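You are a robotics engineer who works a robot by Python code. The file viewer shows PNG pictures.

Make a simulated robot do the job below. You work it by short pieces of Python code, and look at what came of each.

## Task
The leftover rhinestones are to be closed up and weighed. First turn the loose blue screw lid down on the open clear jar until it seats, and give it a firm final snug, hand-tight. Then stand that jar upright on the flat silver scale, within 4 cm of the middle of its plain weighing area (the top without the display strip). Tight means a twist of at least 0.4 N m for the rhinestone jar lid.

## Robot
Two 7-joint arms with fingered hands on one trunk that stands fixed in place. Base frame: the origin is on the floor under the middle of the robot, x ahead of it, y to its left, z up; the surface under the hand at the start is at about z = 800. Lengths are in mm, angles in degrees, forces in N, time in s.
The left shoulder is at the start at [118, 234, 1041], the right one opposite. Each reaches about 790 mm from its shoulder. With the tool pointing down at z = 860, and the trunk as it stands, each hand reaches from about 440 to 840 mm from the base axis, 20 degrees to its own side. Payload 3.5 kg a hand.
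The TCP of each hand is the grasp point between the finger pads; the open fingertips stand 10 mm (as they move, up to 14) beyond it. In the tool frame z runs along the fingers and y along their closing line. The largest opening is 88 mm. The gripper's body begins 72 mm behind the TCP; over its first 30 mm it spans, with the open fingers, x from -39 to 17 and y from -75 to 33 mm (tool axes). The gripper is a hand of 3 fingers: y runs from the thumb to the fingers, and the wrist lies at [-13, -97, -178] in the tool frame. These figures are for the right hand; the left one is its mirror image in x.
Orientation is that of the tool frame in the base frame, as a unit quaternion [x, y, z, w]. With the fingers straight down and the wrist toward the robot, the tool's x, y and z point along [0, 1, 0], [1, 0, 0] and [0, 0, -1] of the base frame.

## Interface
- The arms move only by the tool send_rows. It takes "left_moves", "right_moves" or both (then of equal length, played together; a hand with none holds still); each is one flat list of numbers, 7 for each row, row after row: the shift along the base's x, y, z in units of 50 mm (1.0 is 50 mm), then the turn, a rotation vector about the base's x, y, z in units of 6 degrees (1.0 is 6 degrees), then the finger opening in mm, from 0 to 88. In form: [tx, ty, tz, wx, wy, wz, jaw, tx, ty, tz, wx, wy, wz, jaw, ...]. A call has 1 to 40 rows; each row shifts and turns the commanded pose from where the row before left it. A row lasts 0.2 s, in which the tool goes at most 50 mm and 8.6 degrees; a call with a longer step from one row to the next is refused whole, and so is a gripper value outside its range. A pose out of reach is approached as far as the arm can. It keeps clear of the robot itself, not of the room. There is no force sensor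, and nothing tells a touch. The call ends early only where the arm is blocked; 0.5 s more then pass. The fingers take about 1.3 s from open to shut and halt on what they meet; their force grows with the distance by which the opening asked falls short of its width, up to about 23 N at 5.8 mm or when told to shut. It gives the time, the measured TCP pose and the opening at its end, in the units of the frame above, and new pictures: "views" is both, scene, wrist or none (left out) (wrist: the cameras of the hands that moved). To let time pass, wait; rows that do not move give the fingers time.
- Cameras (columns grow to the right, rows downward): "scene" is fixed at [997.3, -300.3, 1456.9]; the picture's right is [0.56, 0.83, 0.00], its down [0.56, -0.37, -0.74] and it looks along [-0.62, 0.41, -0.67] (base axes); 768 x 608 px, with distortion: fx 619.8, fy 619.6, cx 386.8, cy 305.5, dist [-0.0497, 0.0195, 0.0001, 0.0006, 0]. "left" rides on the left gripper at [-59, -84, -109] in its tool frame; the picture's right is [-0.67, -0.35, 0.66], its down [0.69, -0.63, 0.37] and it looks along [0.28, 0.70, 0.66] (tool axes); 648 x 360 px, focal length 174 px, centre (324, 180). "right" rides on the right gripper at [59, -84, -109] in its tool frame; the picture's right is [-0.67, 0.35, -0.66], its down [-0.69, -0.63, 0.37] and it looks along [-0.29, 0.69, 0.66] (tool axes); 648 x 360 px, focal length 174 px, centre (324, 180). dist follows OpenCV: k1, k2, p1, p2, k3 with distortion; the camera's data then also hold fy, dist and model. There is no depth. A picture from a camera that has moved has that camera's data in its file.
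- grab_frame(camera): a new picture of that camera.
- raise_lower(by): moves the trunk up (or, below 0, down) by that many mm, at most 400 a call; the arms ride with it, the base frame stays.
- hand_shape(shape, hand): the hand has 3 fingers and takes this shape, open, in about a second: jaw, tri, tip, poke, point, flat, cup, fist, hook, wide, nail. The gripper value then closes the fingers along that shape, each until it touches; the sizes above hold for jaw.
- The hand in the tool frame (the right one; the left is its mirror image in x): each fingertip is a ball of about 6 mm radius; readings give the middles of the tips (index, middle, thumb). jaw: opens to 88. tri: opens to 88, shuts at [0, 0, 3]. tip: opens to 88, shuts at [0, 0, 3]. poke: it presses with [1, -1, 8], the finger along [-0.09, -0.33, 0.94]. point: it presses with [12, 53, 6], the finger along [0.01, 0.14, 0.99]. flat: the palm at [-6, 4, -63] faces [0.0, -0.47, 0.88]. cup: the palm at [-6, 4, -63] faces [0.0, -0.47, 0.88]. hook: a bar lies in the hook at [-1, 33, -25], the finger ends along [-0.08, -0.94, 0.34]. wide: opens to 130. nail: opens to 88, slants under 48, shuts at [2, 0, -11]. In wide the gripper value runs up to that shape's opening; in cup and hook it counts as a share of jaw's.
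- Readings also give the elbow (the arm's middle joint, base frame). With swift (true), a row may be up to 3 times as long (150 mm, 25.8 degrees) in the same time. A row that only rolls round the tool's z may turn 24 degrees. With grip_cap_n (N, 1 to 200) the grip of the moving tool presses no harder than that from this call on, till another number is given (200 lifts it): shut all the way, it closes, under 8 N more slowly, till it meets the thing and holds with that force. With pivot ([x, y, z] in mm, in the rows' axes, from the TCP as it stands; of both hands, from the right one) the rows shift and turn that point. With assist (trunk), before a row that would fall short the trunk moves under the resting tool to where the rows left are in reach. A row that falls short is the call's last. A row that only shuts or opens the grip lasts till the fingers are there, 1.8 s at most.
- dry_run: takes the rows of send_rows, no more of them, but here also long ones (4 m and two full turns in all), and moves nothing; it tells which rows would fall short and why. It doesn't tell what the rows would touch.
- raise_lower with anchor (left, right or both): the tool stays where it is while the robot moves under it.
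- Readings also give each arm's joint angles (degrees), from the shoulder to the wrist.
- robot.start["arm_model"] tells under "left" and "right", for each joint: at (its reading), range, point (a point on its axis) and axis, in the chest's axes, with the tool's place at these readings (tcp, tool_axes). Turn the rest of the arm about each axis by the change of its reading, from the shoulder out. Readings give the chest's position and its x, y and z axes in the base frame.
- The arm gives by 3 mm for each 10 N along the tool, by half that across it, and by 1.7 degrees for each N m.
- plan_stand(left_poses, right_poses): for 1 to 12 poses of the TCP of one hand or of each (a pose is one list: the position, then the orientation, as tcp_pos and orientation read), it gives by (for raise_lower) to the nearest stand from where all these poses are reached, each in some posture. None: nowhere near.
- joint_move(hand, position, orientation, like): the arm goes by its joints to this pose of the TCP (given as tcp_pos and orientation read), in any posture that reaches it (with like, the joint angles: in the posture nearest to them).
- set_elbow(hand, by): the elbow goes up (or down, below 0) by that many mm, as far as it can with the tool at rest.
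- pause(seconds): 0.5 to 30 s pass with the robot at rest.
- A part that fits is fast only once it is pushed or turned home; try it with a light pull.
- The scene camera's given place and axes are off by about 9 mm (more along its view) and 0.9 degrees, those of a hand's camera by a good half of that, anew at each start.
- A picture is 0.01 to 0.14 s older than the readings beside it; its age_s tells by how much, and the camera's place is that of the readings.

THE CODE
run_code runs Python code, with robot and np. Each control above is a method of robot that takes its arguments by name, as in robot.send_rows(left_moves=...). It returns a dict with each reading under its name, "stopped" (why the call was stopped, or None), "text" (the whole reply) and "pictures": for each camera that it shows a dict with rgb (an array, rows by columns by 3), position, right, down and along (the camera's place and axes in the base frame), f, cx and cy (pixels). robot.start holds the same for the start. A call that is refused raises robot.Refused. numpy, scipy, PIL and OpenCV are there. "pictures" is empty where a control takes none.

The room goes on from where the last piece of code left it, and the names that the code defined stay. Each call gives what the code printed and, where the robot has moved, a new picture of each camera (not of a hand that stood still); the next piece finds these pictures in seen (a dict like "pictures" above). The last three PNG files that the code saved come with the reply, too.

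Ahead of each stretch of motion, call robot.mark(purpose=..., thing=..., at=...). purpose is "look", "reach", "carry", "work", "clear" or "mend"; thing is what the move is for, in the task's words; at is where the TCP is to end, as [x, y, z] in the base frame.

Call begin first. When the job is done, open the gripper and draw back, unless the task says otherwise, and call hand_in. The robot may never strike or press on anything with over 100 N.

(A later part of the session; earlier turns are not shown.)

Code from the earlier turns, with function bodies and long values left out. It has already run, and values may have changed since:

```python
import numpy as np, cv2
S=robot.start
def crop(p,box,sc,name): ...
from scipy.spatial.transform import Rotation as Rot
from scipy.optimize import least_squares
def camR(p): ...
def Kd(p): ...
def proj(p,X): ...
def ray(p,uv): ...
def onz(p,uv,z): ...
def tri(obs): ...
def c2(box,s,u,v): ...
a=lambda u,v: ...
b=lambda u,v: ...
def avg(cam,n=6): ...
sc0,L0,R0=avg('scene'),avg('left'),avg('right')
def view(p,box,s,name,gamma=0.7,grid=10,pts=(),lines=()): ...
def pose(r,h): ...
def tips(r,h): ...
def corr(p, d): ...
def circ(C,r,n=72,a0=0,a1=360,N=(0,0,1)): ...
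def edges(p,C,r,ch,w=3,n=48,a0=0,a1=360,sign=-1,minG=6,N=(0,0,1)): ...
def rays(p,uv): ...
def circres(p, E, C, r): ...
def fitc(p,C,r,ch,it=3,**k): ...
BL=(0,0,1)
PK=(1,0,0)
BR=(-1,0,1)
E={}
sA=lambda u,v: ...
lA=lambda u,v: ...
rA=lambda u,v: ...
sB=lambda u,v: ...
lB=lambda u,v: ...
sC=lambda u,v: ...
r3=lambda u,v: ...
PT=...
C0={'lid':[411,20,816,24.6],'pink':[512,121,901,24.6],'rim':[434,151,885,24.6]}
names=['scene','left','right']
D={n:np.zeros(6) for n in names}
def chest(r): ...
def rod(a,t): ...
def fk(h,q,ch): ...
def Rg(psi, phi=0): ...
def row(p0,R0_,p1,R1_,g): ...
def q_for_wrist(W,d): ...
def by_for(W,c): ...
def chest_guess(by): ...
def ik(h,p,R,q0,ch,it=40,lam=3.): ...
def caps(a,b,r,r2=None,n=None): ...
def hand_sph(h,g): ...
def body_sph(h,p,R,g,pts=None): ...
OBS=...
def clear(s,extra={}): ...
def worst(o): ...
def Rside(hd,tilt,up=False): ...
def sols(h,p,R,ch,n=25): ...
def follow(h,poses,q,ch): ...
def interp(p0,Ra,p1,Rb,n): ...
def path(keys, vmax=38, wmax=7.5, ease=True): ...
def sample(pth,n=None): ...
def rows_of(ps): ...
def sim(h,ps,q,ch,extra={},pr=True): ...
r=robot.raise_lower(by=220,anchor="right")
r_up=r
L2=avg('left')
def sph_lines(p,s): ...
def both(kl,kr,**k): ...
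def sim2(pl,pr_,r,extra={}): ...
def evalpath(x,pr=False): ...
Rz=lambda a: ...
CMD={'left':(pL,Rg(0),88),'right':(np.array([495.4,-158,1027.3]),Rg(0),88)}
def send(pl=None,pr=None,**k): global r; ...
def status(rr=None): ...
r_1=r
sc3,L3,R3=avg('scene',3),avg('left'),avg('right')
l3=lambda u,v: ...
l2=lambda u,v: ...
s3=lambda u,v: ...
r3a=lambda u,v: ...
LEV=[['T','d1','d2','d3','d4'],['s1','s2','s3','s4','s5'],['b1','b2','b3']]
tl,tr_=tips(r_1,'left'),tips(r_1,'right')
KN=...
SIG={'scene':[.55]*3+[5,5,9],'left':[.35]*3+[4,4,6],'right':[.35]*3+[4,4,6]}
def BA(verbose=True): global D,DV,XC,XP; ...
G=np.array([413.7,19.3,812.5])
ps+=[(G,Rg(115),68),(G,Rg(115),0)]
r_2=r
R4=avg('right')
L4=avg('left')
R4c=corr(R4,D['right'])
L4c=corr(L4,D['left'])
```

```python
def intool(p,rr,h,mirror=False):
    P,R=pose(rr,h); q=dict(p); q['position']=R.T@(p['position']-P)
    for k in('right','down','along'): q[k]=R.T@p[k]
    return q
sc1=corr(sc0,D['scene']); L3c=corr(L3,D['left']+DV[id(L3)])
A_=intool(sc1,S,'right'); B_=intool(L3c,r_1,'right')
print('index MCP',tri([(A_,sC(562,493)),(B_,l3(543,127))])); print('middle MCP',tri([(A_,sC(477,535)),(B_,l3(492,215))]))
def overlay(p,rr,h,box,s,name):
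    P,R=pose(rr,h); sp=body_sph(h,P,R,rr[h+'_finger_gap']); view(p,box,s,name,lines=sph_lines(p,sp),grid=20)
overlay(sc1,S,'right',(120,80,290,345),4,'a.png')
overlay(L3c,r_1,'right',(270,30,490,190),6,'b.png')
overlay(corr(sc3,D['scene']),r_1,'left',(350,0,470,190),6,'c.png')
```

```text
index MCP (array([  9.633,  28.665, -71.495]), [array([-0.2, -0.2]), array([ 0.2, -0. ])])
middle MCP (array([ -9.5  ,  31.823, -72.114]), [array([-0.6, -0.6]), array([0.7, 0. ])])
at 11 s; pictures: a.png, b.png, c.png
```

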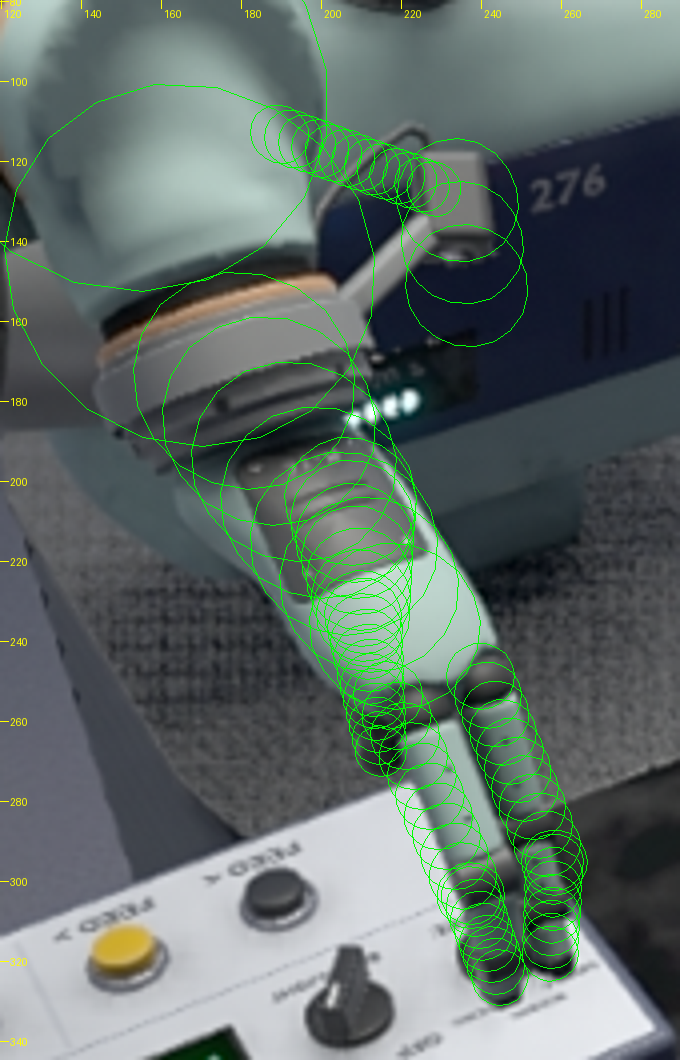

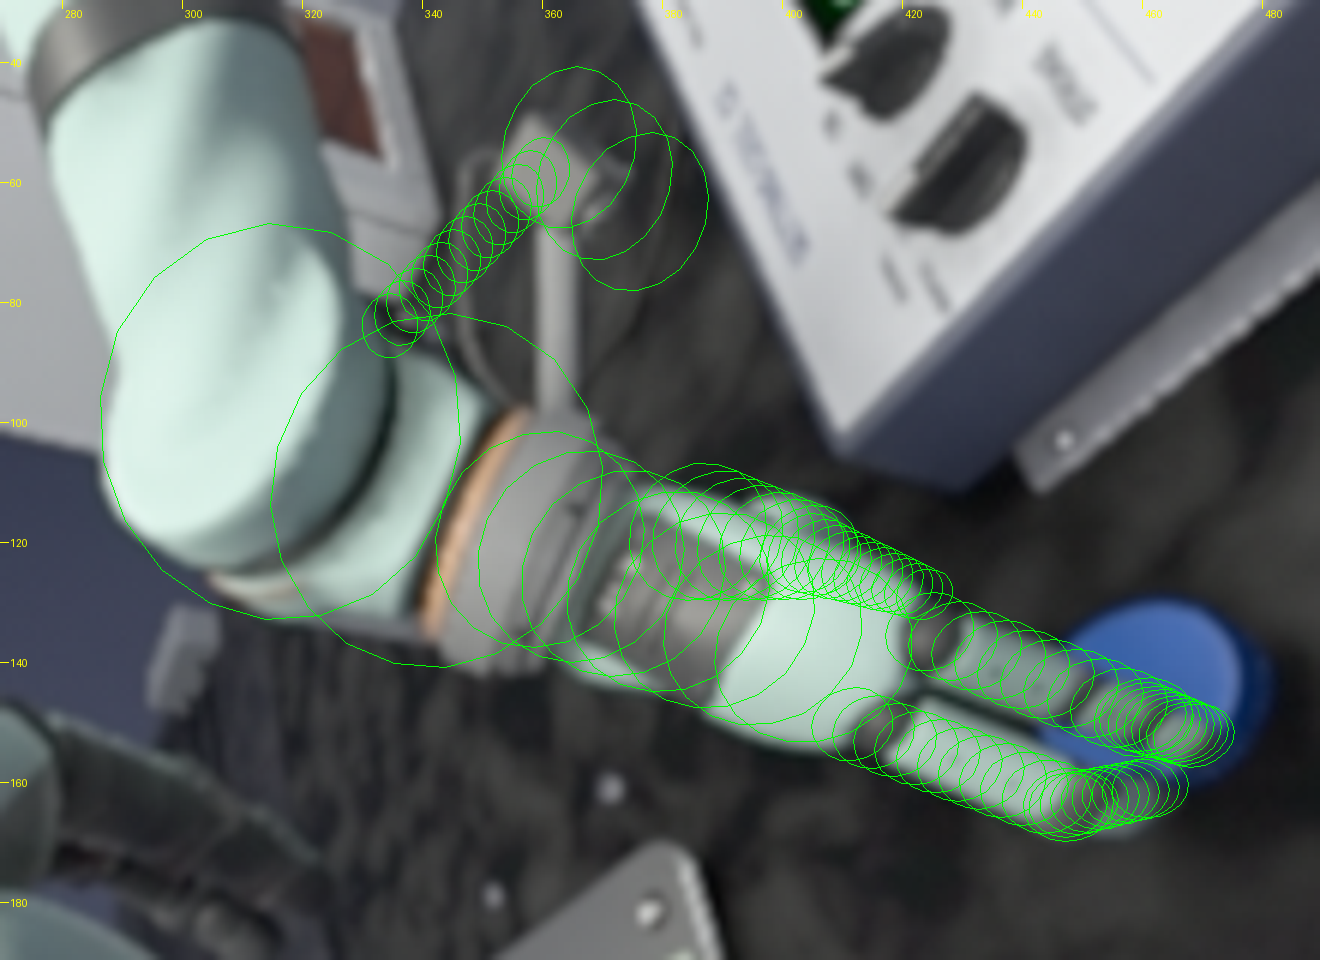

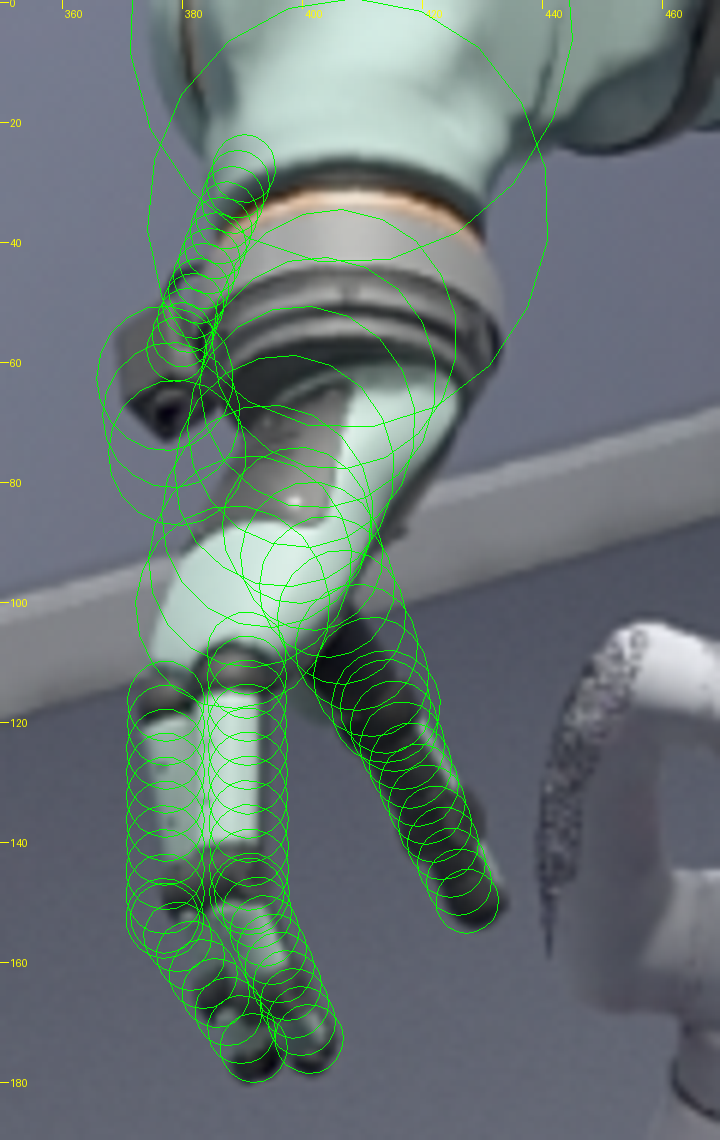

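```python
def hand_sph(h,g):
    o=g/2+6; k=(88-g)/88; pip=min(o+10,54)
    s=np.vstack([caps([5,o,2],[7,pip,-28],7),caps([7,pip,-28],[9,26,-70],8),
      caps([-9,o,3],[-10,pip,-28],7),caps([-10,pip,-28],[-10,28,-72],8),
      caps([0,-o,1],[3,-o+2-15*k,-45],7,10),caps([3,-o+2-15*k,-45],[3,-35,-88],12,16),
      caps([-3,12,-82],[-12,-50,-120],19,24),caps([-13,-70,-142],[-13,-97,-178],41,48),caps([61,-92,-117],[65,-100,-125],15),caps([60,-100,-125],[15,-72,-135],6)])
    if h=='left': s[:,0]*=-1
    return s
OBS['pink']=caps([514.7,120.5,815],[514.7,120.5,877],30,29,8)
JXY=np.array([435.3,150.3]); RJ=Rside(32,29,True)
# jar axis through tool point (x=2, y=-1, z=1)
JP=np.array([*JXY,827.])-RJ@np.array([2,1,1.]); print(JP)
print({k:round(v) for k,v in clear(body_sph('left',JP,RJ,76)).items()})
ch=chest(r); ql=np.array(r['left_joint angles']); qr=np.array(r['right_joint angles'])
PRE=JP-RJ[:,2]*70+[0,0,25]
ps=sample(path([CMD['left'],(PRE,RJ,78),(JP-RJ[:,2]*25,RJ,77),(JP,RJ,76)])); ql=sim('left',ps,ql,ch,{'jar':caps([*JXY,815],[*JXY,865],30,30,6)})
for W,hW in (((425,20),32),((425,20),12),((435,25),0),((450,20),12)):
    RW=Rside(hW,29,True); pW=np.array([*W,827.])-RW@np.array([2,1,1.])
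    q=follow('left',interp(JP,RJ,pW,RW,5),ql,ch)[-1][0]; pts=fk('left',q,ch)[2]; sl=body_sph('left',pW,RW,58,pts); print(W,hW,q.round(),pts[3].round(),worst(clear(sl)))
    q2=qr.copy(); o=[]
    for a_ in list(range(115,176,15))+list(range(160,-61,-20)):
        q2,ok=ik('right',np.array([*W,896.]),Rg(a_),q2,ch); sr=body_sph('right',np.array([*W,896.]),Rg(a_),66,fk('right',q2,ch)[2])
        big=sr[sr[:,3]>14]
        o.append((a_,int(ok),round(clear(sr,{'o':sl})['o']),round(clear(big,{'o':sl})['o'])))
    print('   ',o[4:])
```

```text
[433.206 150.171 825.736]
{'table': 14, 'plinth': 16, 'ctrl': 164, 'knobs': 188, 'scale': 113, 'tray': 199, 'model': 53, 'pink': 16}
[ 420.  130. 1058.] [ 46.  62. -51. 134.  57. -70.  30.] True [ 208.  469. 1188.] ('model', 55)
[ 411.  127. 1041.] [ 43.  60. -53. 136.  50. -73.  33.] True [ 205.  464. 1169.] ('model', 54)
[ 397.  123. 1008.] [ 38.  55. -57. 137.  36. -79.  36.] True [ 193.  453. 1133.] ('model', 48)
[388. 120. 973.] [ 32.  50. -62. 135.  22. -82.  36.] True [ 177.  438. 1098.] ('model', 49)
[383. 118. 938.] [ 28.  45. -67. 130.   7. -83.  37.] True [ 160.  423. 1069.] ('model', 63)
[381. 118. 905.] [ 24.  41. -72. 122.  -7. -83.  39.] True [ 146.  407. 1048.] ('jar', 48)
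[384. 120. 873.] [ 23.  38. -75. 114. -16. -81.  42.] True [ 140.  394. 1036.] ('jar', 33)
[405. 133. 847.] [ 25.  38. -76. 107. -19. -75.  45.] True [ 148.  395. 1040.] ('jar', 15)
[424. 144. 831.] [ 27.  38. -76. 102. -21. -71.  48.] True [ 156.  394. 1044.] ('jar', 7)
[433. 150. 826.] [ 27.  39. -76.  99. -21. -69.  49.] True [ 160.  395. 1047.] ('jar', 6)
(425, 20) 32 [ 29.  17. -76.  88. -18. -78.  44.] [ 171.  287. 1008.] ('table', 14)
    [(175, 1, 24, 85), (160, 1, 31, 86), (140, 1, 36, 89), (120, 1, 36, 91), (100, 1, 29, 84), (80, 1, 24, 78), (60, 1, 21, 67), (40, 1, 17, 52), (20, 1, 19, 53), (0, 1, 25, 63), (-20, 1, 34, 68), (-40, 1, 37, 76), (-60, 1, 30, 50)]
(425, 20) 12 [ 36.  28. -86.  94. -24. -58.  42.] [ 204.  339. 1045.] ('table', 14)
    [(175, 1, 18, 83), (160, 1, 22, 84), (140, 1, 31, 86), (120, 1, 36, 89), (100, 1, 36, 91), (80, 1, 29, 84), (60, 1, 24, 78), (40, 1, 21, 67), (20, 1, 17, 52), (0, 1, 19, 54), (-20, 1, 25, 65), (-40, 1, 34, 68), (-60, 1, 37, 68)]
(435, 25) 0 [ 42.  34. -90.  93. -34. -42.  45.] [ 224.  360. 1073.] ('table', 14)
    [(175, 0, 17, 83), (160, 1, 18, 83), (140, 1, 25, 85), (120, 1, 33, 87), (100, 1, 39, 90), (80, 1, 33, 88), (60, 0, 27, 81), (40, 0, 23, 75), (20, 0, 19, 60), (0, 0, 17, 51), (-20, 0, 21, 60), (-40, 1, 29, 66), (-60, 1, 36, 70)]
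(450, 20) 12 [ 39.  28. -85.  90. -23. -54.  43.] [ 216.  333. 1052.] ('table', 14)
    [(175, 0, 18, 83), (160, 0, 22, 84), (140, 0, 31, 86), (120, 0, 36, 89), (100, 0, 36, 91), (80, 0, 29, 84), (60, 0, 24, 78), (40, 0, 21, 67), (20, 0, 17, 52), (0, 0, 19, 54), (-20, 0, 25, 65), (-40, 0, 34, 68), (-60, 0, 37, 76)]
at 11 s; pictures: none, as the robot has not moved
```

```python
WAIT=np.array([420,-35,930.])
kr=[CMD['right'],(G+[0,-2,25],Rg(116),0),(WAIT,Rg(155),0)]
kl=[CMD['left'],(np.array([392,122,985.]),Rot.from_rotvec(.5*Rot.from_matrix(RJ@CMD['left'][1].T).as_rotvec()).as_matrix()@CMD['left'][1],78),(PRE,RJ,78)]
pl,pr_=both(kl,kr,vmax=30,wmax=6.5); sim2(pl,pr_,r)
d=robot.dry_run(left_moves=rows_of(pl),right_moves=rows_of(pr_))['text']; print(d)
```

```text
[ 420.  130. 1058.] [ 46.  62. -51. 134.  57. -70.  30.] True el [ 208.  469. 1188.] ('model', 55) | [414.  19. 812.] True ('table', 4) arms 113
[ 414.  128. 1047.] [ 44.  60. -52. 136.  52. -73.  32.] True el [ 206.  465. 1174.] ('model', 54) | [414.  18. 827.] True ('table', 18) arms 101
[ 404.  126. 1025.] [ 40.  57. -56. 137.  42. -78.  35.] True el [ 200.  457. 1148.] ('model', 52) | [414.  15. 850.] True ('table', 41) arms 80
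[ 396.  123. 1003.] [ 36.  53. -59. 137.  31. -83.  36.] True el [ 191.  447. 1122.] ('model', 46) | [414.  11. 869.] True ('table', 60) arms 52
[391. 122. 981.] [ 33.  49. -63. 135.  21. -85.  37.] True el [ 180.  436. 1098.] ('model', 47) | [415.   5. 886.] True ('ctrl', 73) arms 30
[387. 120. 957.] [ 30.  47. -66. 132.  12. -85.  37.] True el [ 170.  427. 1080.] ('model', 53) | [416.  -3. 902.] True ('ctrl', 71) arms 23
[384. 119. 934.] [ 28.  44. -70. 128.   3. -85.  38.] True el [ 160.  418. 1065.] ('model', 65) | [417. -12. 915.] True ('ctrl', 68) arms 39
[382. 118. 911.] [ 26.  41. -73. 123.  -6. -85.  40.] True el [ 152.  408. 1052.] ('plinth', 65) | [418. -22. 924.] True ('ctrl', 65) arms 56
[381. 118. 893.] [ 25.  39. -75. 119. -11. -84.  41.] True el [ 147.  400. 1043.] ('plinth', 55) | [419. -31. 929.] True ('ctrl', 61) arms 70
[381. 118. 885.] [ 24.  38. -76. 117. -14. -84.  42.] True el [ 145.  396. 1040.] ('plinth', 52) | [420. -35. 930.] True ('ctrl', 59) arms 77
every row is in reach
left fingertips at the last pose, as now bent (base frame): [[404.0, 77.0, 881.0], [410.0, 80.0, 893.0], [357.0, 155.0, 886.0]]
right fingertips at the last pose, as now bent (base frame): [[395.0, -29.0, 929.0], [401.0, -17.0, 929.0], [448.0, -48.0, 929.0]]
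at 11 s; pictures: scene
```

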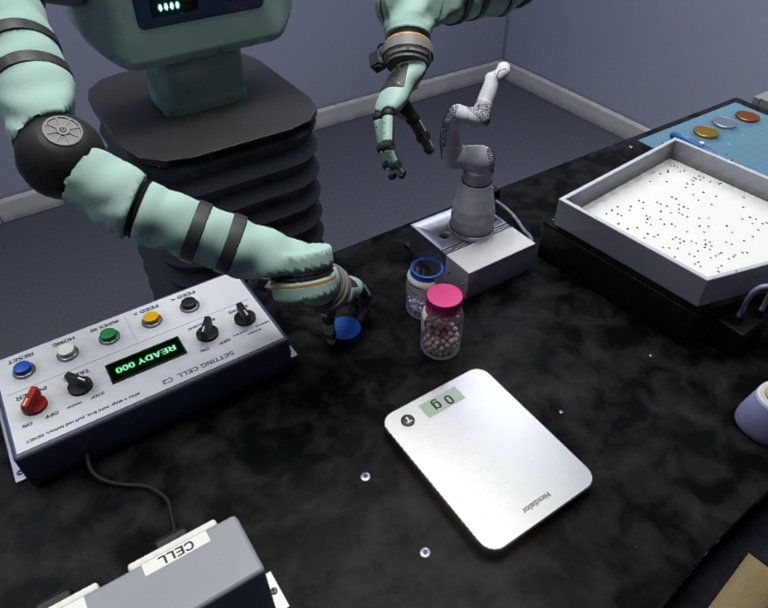

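```python
pl2=[pl[0]]*2+pl; pr2=pr_+[pr_[-1]]*2
robot.mark(purpose="carry",thing="blue screw lid (while the left hand reaches for the jar)",at=WAIT.tolist())
send(pl2,pr2); print(r['right_fingertips'],r['left_fingertips'])
r_3=r; R5=avg('right'); L5=avg('left'); sc5=avg('scene',3)
R5c=corr(R5,D['right']); L5c=corr(L5,D['left']); sc5c=corr(sc5,D['scene'])
view(L5c,(230,110,450,300),6,'a.png',lines=[proj(L5c,circ(XC['rim'][:3],24.8)),proj(L5c,circ([*JXY,800],28)),proj(L5c,circ([*JXY,830],30))],pts=proj(L5c,tips(r,'left')))
view(R5c,(250,160,400,290),8,'b.png',pts=proj(R5c,tips(r,'right')))
view(sc5c,(240,170,480,370),5,'c.png')
```

```text
left [381.3 113.2 887.4] err [ 0.  -4.5  2.7] [-0.12  0.37  0.05] gap 75.7 q [23.8, 37.8, -75.5, 117.5, -13.2, -85.5, 41.6] el [144.1, 394.3, 1039.5]
right [419.1 -37.2 930.9] err [-0.9 -2.2  0.9] [0.   0.   0.09] gap 35.1 q [74.5, 24.8, -83.1, 63.9, 149.1, -98.4, -79.1] el [328.6, -270.4, 1199.4]
[[6.7, 24.1, 2.7], [-9.6, 23.6, 3.8], [0.6, -30.2, 3.0]] [[-4.7, 45.7, 2.8], [8.7, 45.7, 2.9], [-0.4, -45.7, 1.9]]
right diff 8.674745656149977
left diff 3.5097536579789668
scene diff 0.7974539416575293
at 15 s; pictures: scene, right, left, a.png, b.png, c.png
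```

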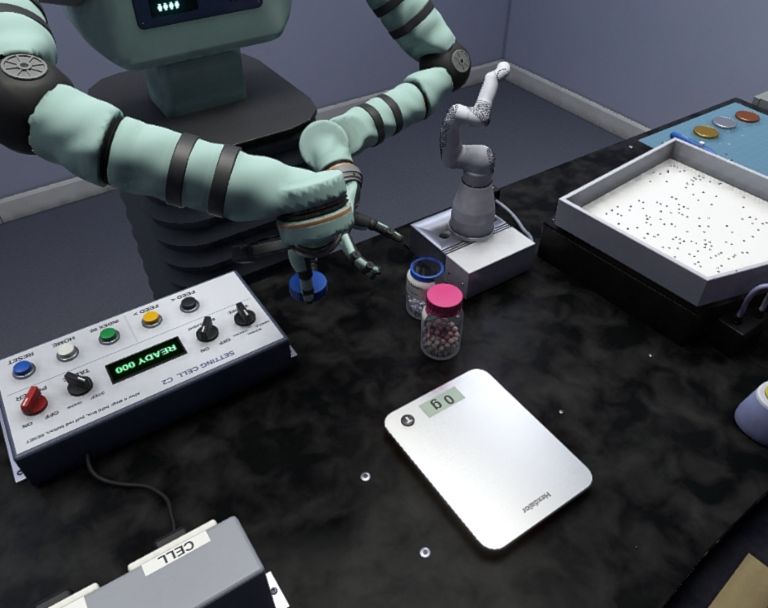

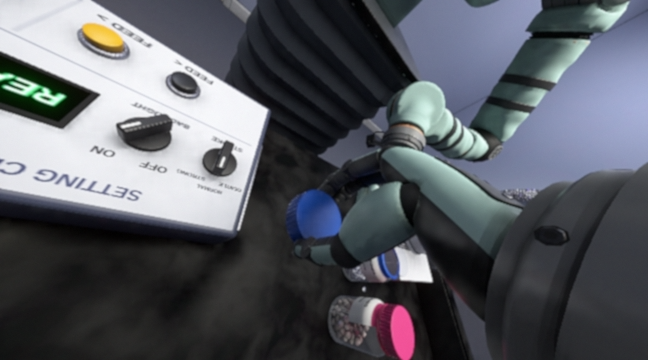

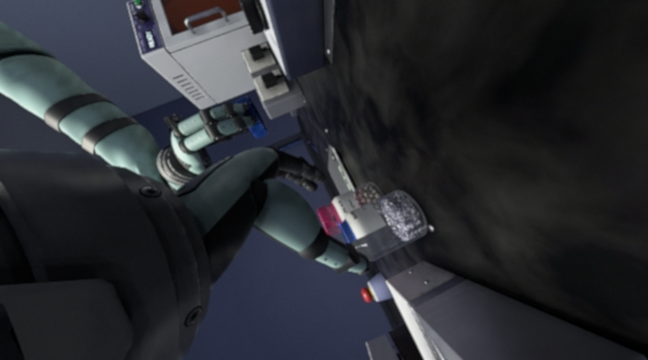

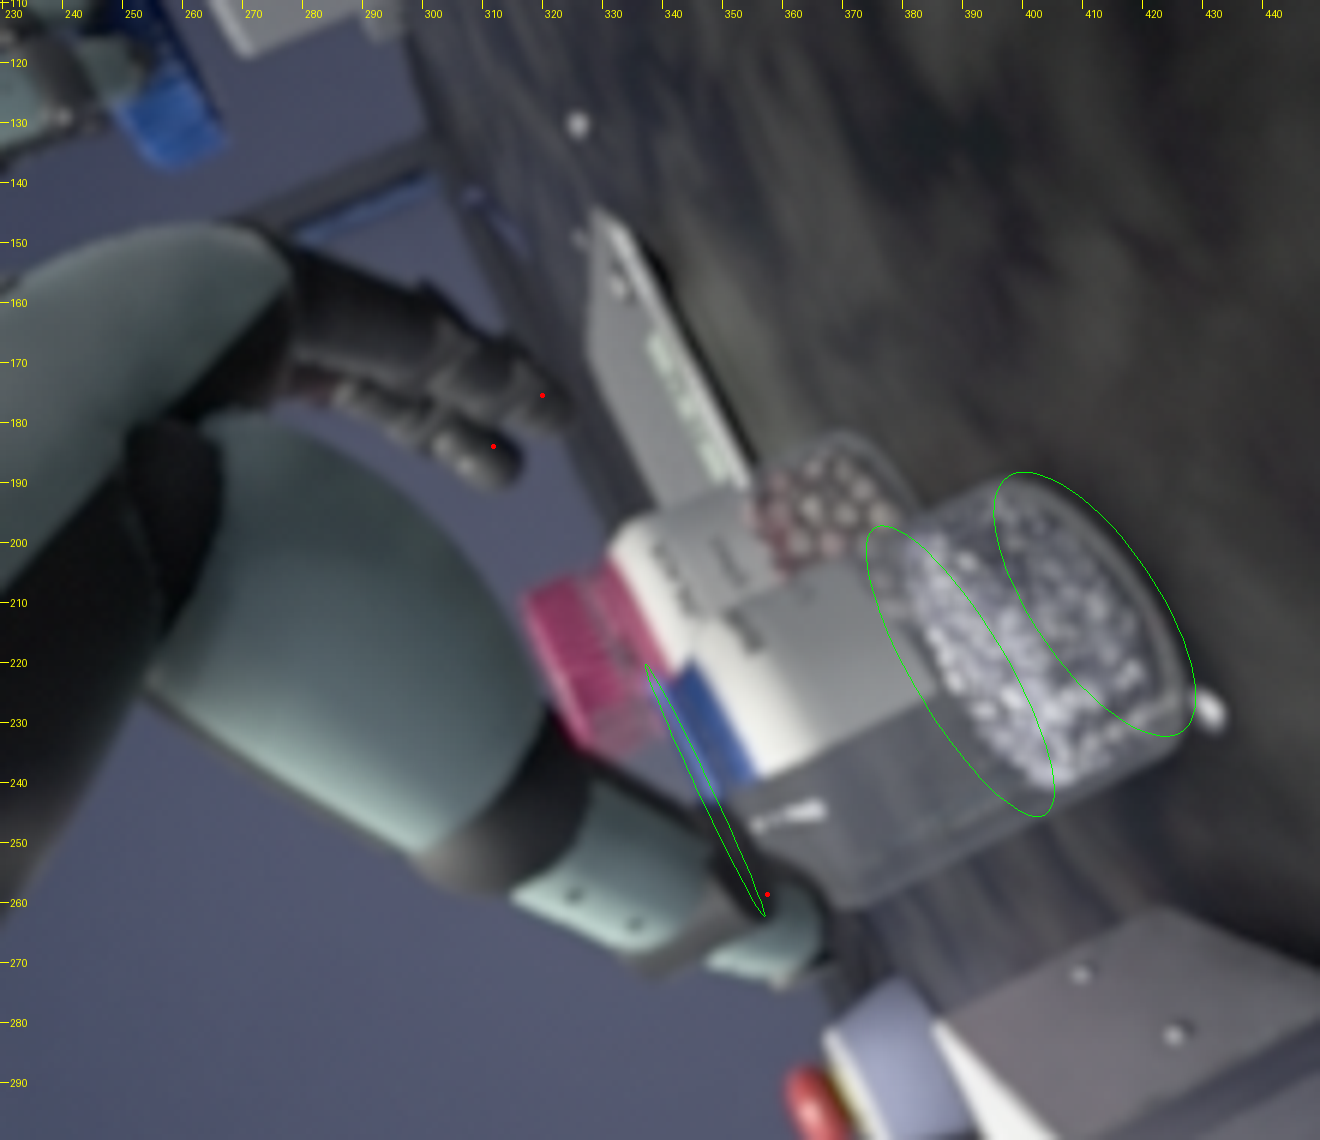

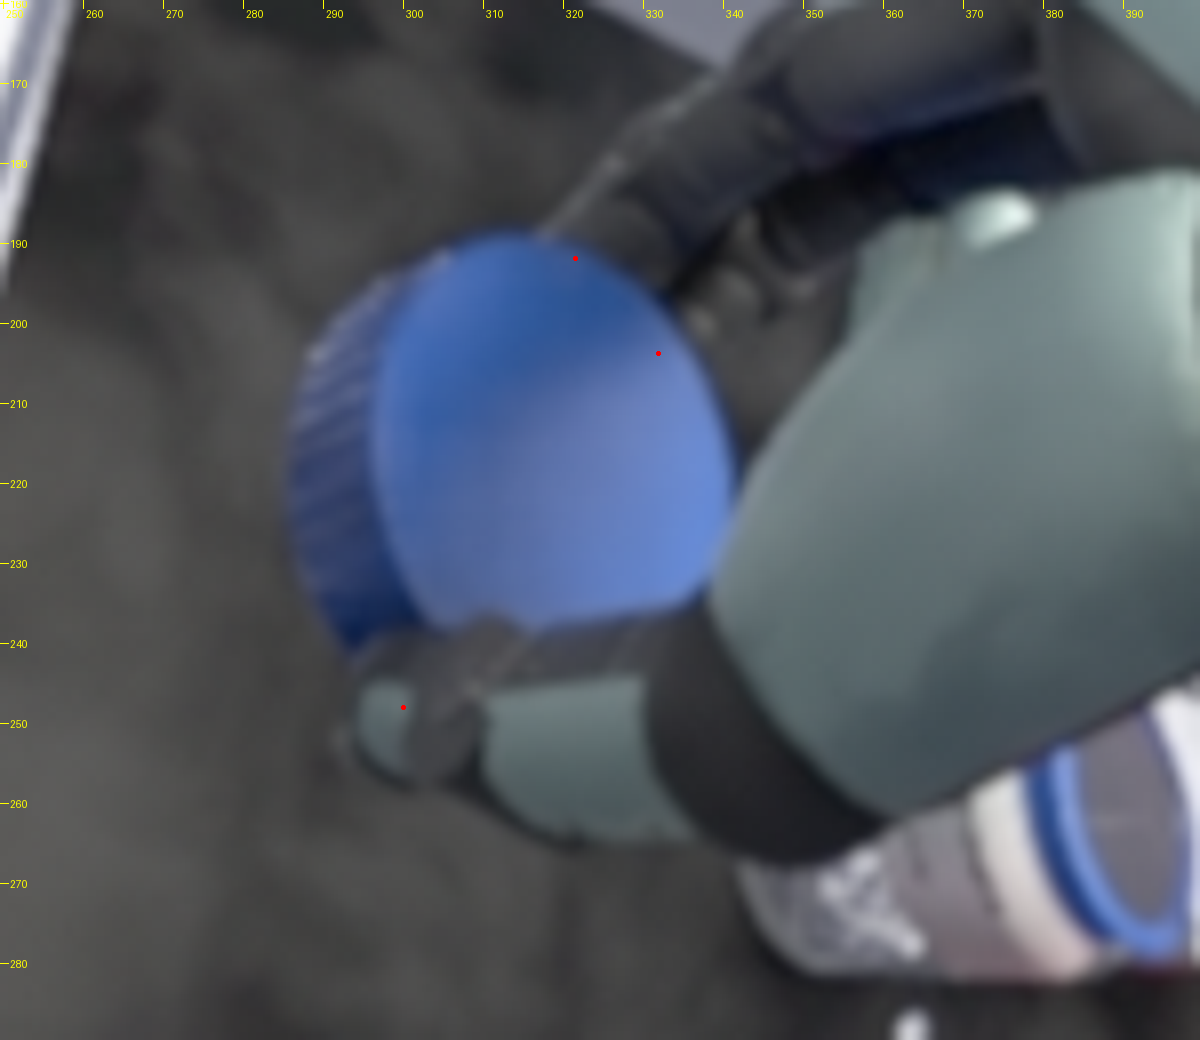

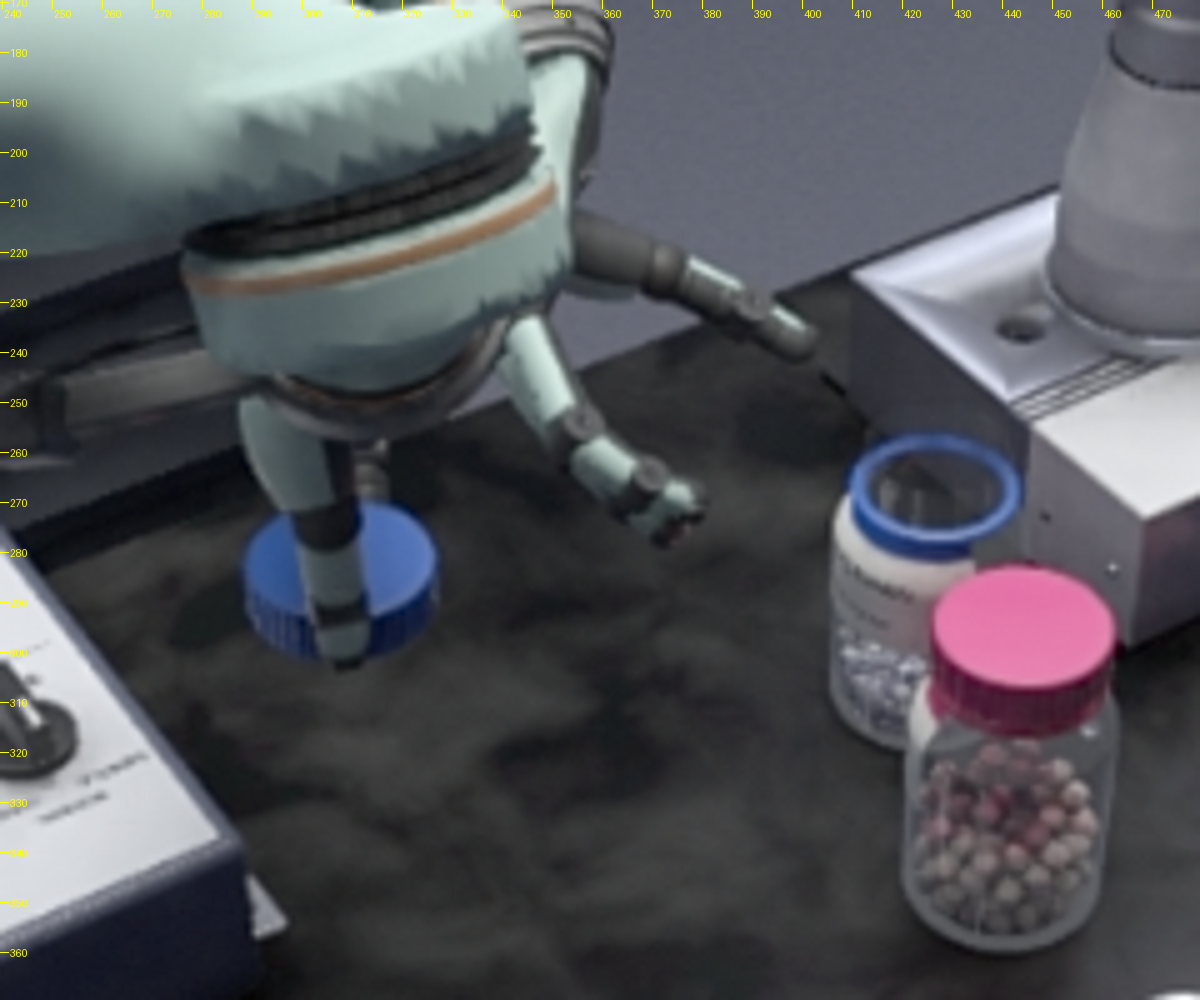

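```python
def rebase(h):
    CMD[h]=(pose(r,h)[0],CMD[h][1],CMD[h][2])
rebase('left')
hd=np.array([np.cos(np.radians(32)),np.sin(np.radians(32)),0])
JP=np.array([*JXY,827.])-2*hd+2*RJ[:,1]; print(JP)
ps=sample(path([CMD['left'],(JP-hd*28+[0,0,17],RJ,78),(JP,RJ,78)],vmax=17))
sim('left',ps,np.array(r['left_joint angles']),chest(r),{'jar':caps([*JXY,815],[*JXY,865],30,30,6)})
robot.mark(purpose="reach",thing="open clear jar",at=JP.round(1).tolist())
send(pl=ps); print(r['left_fingertips'])
L6=avg('left'); L6c=corr(L6,D['left']); sc6=avg('scene',3); sc6c=corr(sc6,D['scene'])
view(L6c,(230,110,450,300),6,'a.png',lines=[proj(L6c,circ(XC['rim'][:3],24.8)),proj(L6c,circ([*JXY,800],28)),proj(L6c,circ([*JXY,830],30))],pts=proj(L6c,tips(r,'left')))
view(sc6c,(330,210,490,370),7,'b.png',pts=proj(sc6c,tips(r,'left')))
```

```text
[434.664 147.544 827.   ]
[381. 113. 887.] [ 24.  37. -76. 117. -13. -85.  42.] True [ 146.  393. 1038.] ('jar', 43)
[385. 116. 880.] [ 25.  38. -76. 115. -14. -84.  42.] True [ 147.  393. 1039.] ('jar', 38)
[392. 121. 867.] [ 25.  38. -76. 112. -16. -81.  44.] True [ 150.  393. 1040.] ('jar', 29)
[401. 126. 855.] [ 26.  38. -77. 109. -17. -78.  46.] True [ 153.  393. 1042.] ('jar', 22)
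[411. 133. 844.] [ 27.  38. -77. 105. -18. -76.  47.] True [ 157.  393. 1044.] ('jar', 15)
[422. 139. 835.] [ 28.  38. -78. 102. -19. -73.  48.] True [ 161.  393. 1047.] ('jar', 9)
[430. 145. 829.] [ 28.  38. -78. 100. -20. -71.  49.] True [ 165.  393. 1049.] ('jar', 7)
[435. 148. 827.] [ 29.  38. -78.  99. -20. -70.  50.] True [ 167.  393. 1050.] ('jar', 6)
left [431.7 150.4 825.9] err [-3.   2.9 -1.1] [-0.19  0.24 -0.02] gap 75.7 q [28.6, 39.0, -78.4, 100.2, -20.4, -70.5, 50.4] el [165.6, 394.7, 1050.4]
right [418.8 -36.8 931.3] err [-1.2 -1.8  1.3] [0.   0.   0.09] gap 35.1 q [74.4, 24.8, -83.1, 63.9, 149.1, -98.3, -79.1] el [329.0, -270.8, 1202.6]
[[-4.7, 45.7, 2.8], [8.7, 45.7, 2.9], [-0.4, -45.7, 1.9]]
left diff 1.8375857338820303
scene diff 0.7992128963358918
at 16 s; pictures: scene, left, a.png, b.png
```

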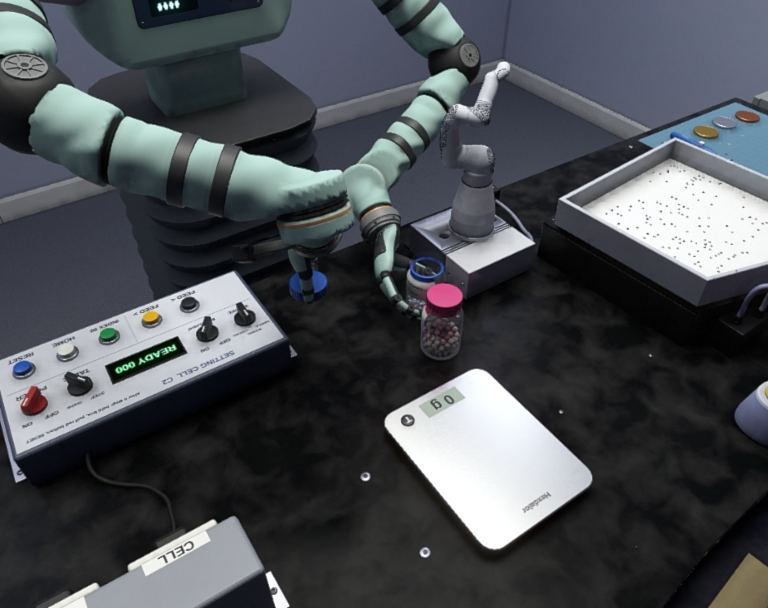

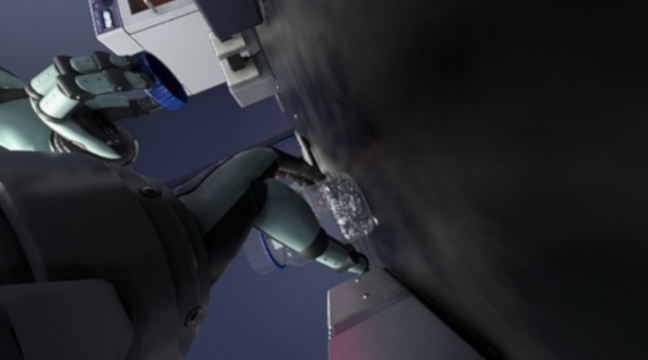

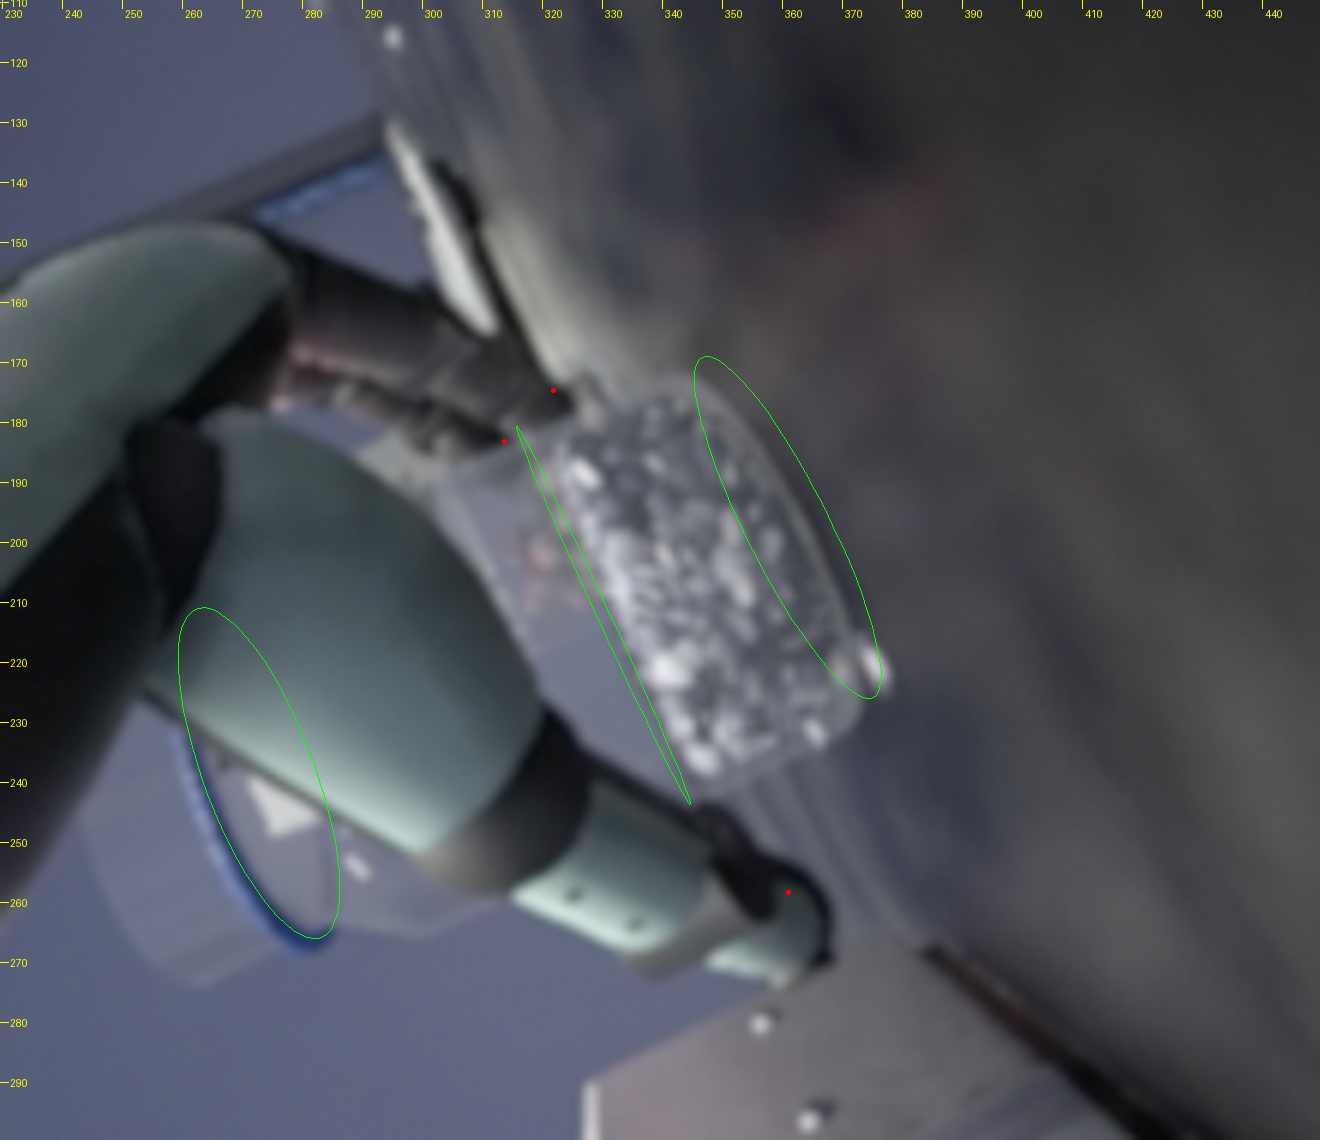

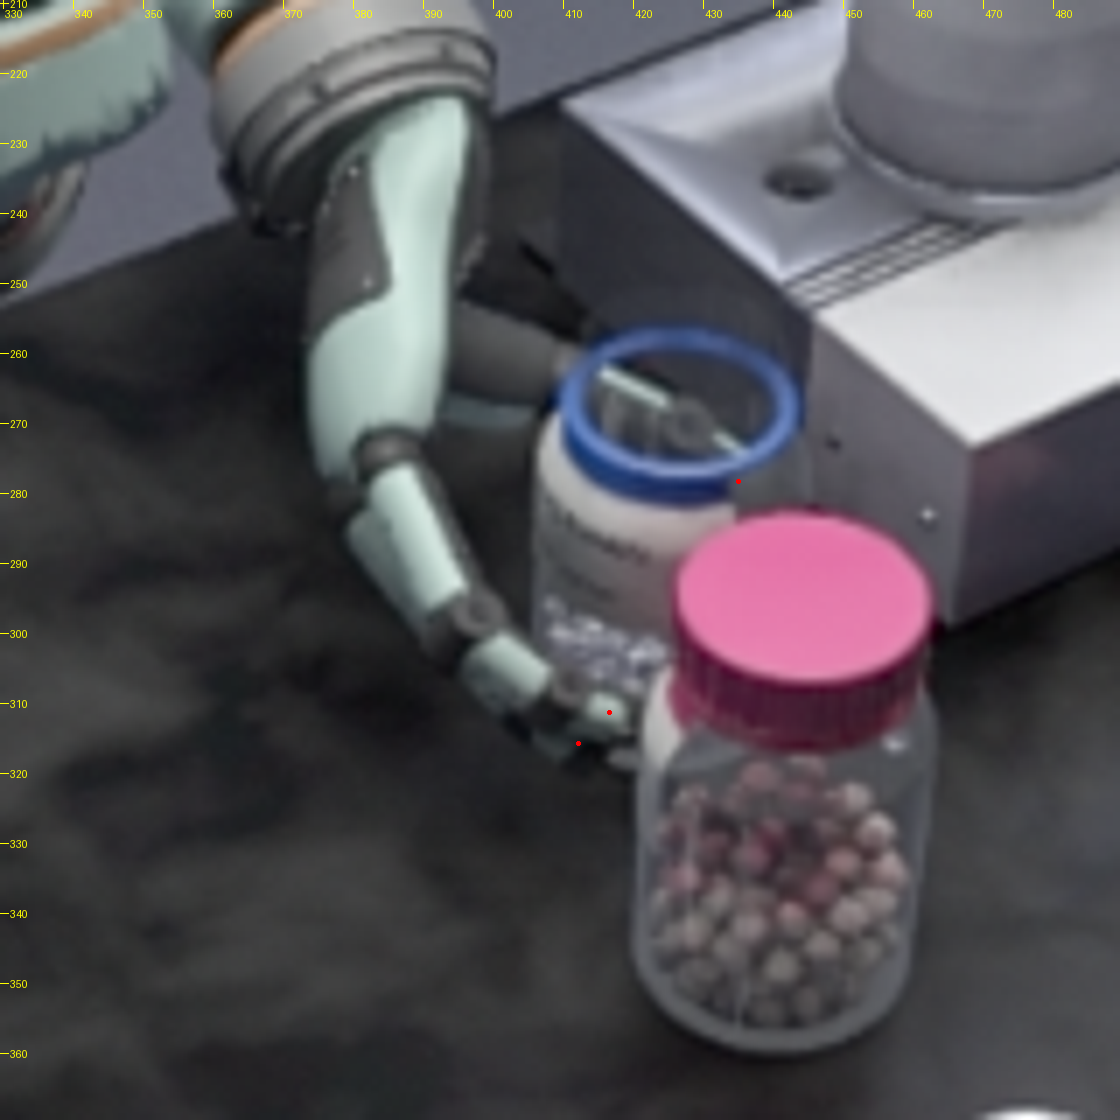

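```python
g=robot.grab_frame(camera='left'); print(g['text']); print({k:v for k,v in g['pictures']['left'].items() if k!='rgb'})
def mount(p,rr,h):
    q=intool(p,rr,h); return q['position'].round(2),q['along'].round(4)
print(mount(L0,S,'left'),mount(L2,r_up,'left'),mount(L3,r_1,'left'),mount(L4,r_2,'left'),mount(L5,r_3,'left'),mount(L6,r,'left'),mount(r['pictures']['left'],r,'left') if r['pictures'] else None,sep='\n')
print(mount(R0,S,'right'),mount(R3,r_1,'right'),mount(R4,r_2,'right'),mount(R5,r_3,'right'),sep='\n')
print(r['text'])
```

```text
taken
{'position': array([282.1, 155.5, 828.9]), 'right': array([ 0.021,  0.426, -0.904]), 'down': array([0.22, 0.88, 0.42]), 'along': array([ 0.975, -0.208, -0.075]), 'f': 173.5, 'cx': 324.0, 'cy': 180.0, 'age_s': 0.042}
(array([ -60.14,  -81.86, -109.87]), array([0.285, 0.694, 0.661]))
(array([ -60.35,  -83.25, -109.03]), array([0.285, 0.695, 0.66 ]))
(array([ -59.79,  -83.11, -109.17]), array([0.285, 0.693, 0.662]))
(array([ -60.03,  -83.19, -109.16]), array([0.286, 0.694, 0.661]))
(array([ -60.13,  -84.89, -109.2 ]), array([0.283, 0.695, 0.661]))
(array([ -58.13,  -83.56, -109.79]), array([0.285, 0.693, 0.662]))
None
(array([  59.25,  -82.25, -108.6 ]), array([-0.285,  0.696,  0.659]))
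(array([  58.37,  -86.24, -109.84]), array([-0.286,  0.695,  0.66 ]))
(array([  58.16,  -84.84, -109.04]), array([-0.283,  0.694,  0.661]))
(array([  59.14,  -84.91, -110.1 ]), array([-0.286,  0.694,  0.661]))
time: 16.5
left_tcp_pos: [431.7, 150.4, 825.9]
left_orientation: [0.83, 0.238, 0.486, -0.139]
left_finger_gap: 75.7
left_shape: jaw
left_fingertips: [[-4.7, 45.7, 2.8], [8.7, 45.7, 2.9], [-0.4, -45.7, 1.9]]
left_joint angles: [28.6, 39.0, -78.4, 100.2, -20.4, -70.5, 50.4]
left_elbow: [165.6, 394.7, 1050.4]
right_tcp_pos: [418.8, -36.8, 931.3]
right_orientation: [-0.538, 0.843, 0.0, 0.0]
right_finger_gap: 35.1
right_shape: jaw
right_fingertips: [[6.7, 24.1, 2.7], [-9.6, 23.6, 3.8], [0.6, -30.2, 3.0]]
right_joint angles: [74.4, 24.8, -83.1, 63.9, 149.1, -98.3, -79.1]
right_elbow: [329.0, -270.8, 1202.6]
left joints allow a turn about the tool's z of: [110.0, -110.0]
trunk travel left (down, up): [-345.0, 110.0]
chest position: [-17.4, 0.9, 1270.5]
chest axes: [[0.9994, 0.0, -0.0357], [0.0, 1.0, -0.0006], [0.0357, 0.0006, 0.9994]]
at 16 s; pictures: none, as the robot has not moved
```

```python
rebase('left')
ps=[CMD['left'],(JP+[0,0,-.5],RJ,70),(JP+[0,0,-.5],RJ,0)]
send(pl=ps); print(r['left_fingertips'])
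r_4=r; L7=avg('left'); L7c=corr(L7,D['left']); sc7=avg('scene',3); sc7c=corr(sc7,D['scene'])
view(L7c,(230,150,400,290),8,'a.png',lines=[proj(L7c,circ(XC['rim'][:3],24.8)),proj(L7c,circ([*JXY,800],28)),proj(L7c,circ([*JXY,899],22))],pts=proj(L7c,tips(r,'left')))
view(sc7c,(370,230,470,330),10,'b.png',lines=[proj(sc7c,circ(XC['rim'][:3],25.2))])
view(L7c,(100,30,210,125),10,'c.png')
```

```text
left [436.2 147.3 826.6] err [ 1.5 -0.2  0.1] [-0.07  0.38 -0.04] gap 50.6 q [29.0, 38.5, -78.2, 99.6, -19.9, -70.3, 50.0] el [170.1, 391.1, 1053.9]
right [418.9 -36.8 931.2] err [-1.1 -1.8  1.2] [0.   0.   0.09] gap 35.1 q [74.4, 24.8, -83.1, 63.9, 149.1, -98.3, -79.1] el [329.0, -270.8, 1202.6]
[[-3.8, 24.2, 2.8], [8.7, 23.9, 2.6], [0.5, -39.1, 2.6]]
left diff 5.081358596250571
scene diff 0.7964381167763158
at 19 s; pictures: scene, left, a.png, b.png, c.png
```

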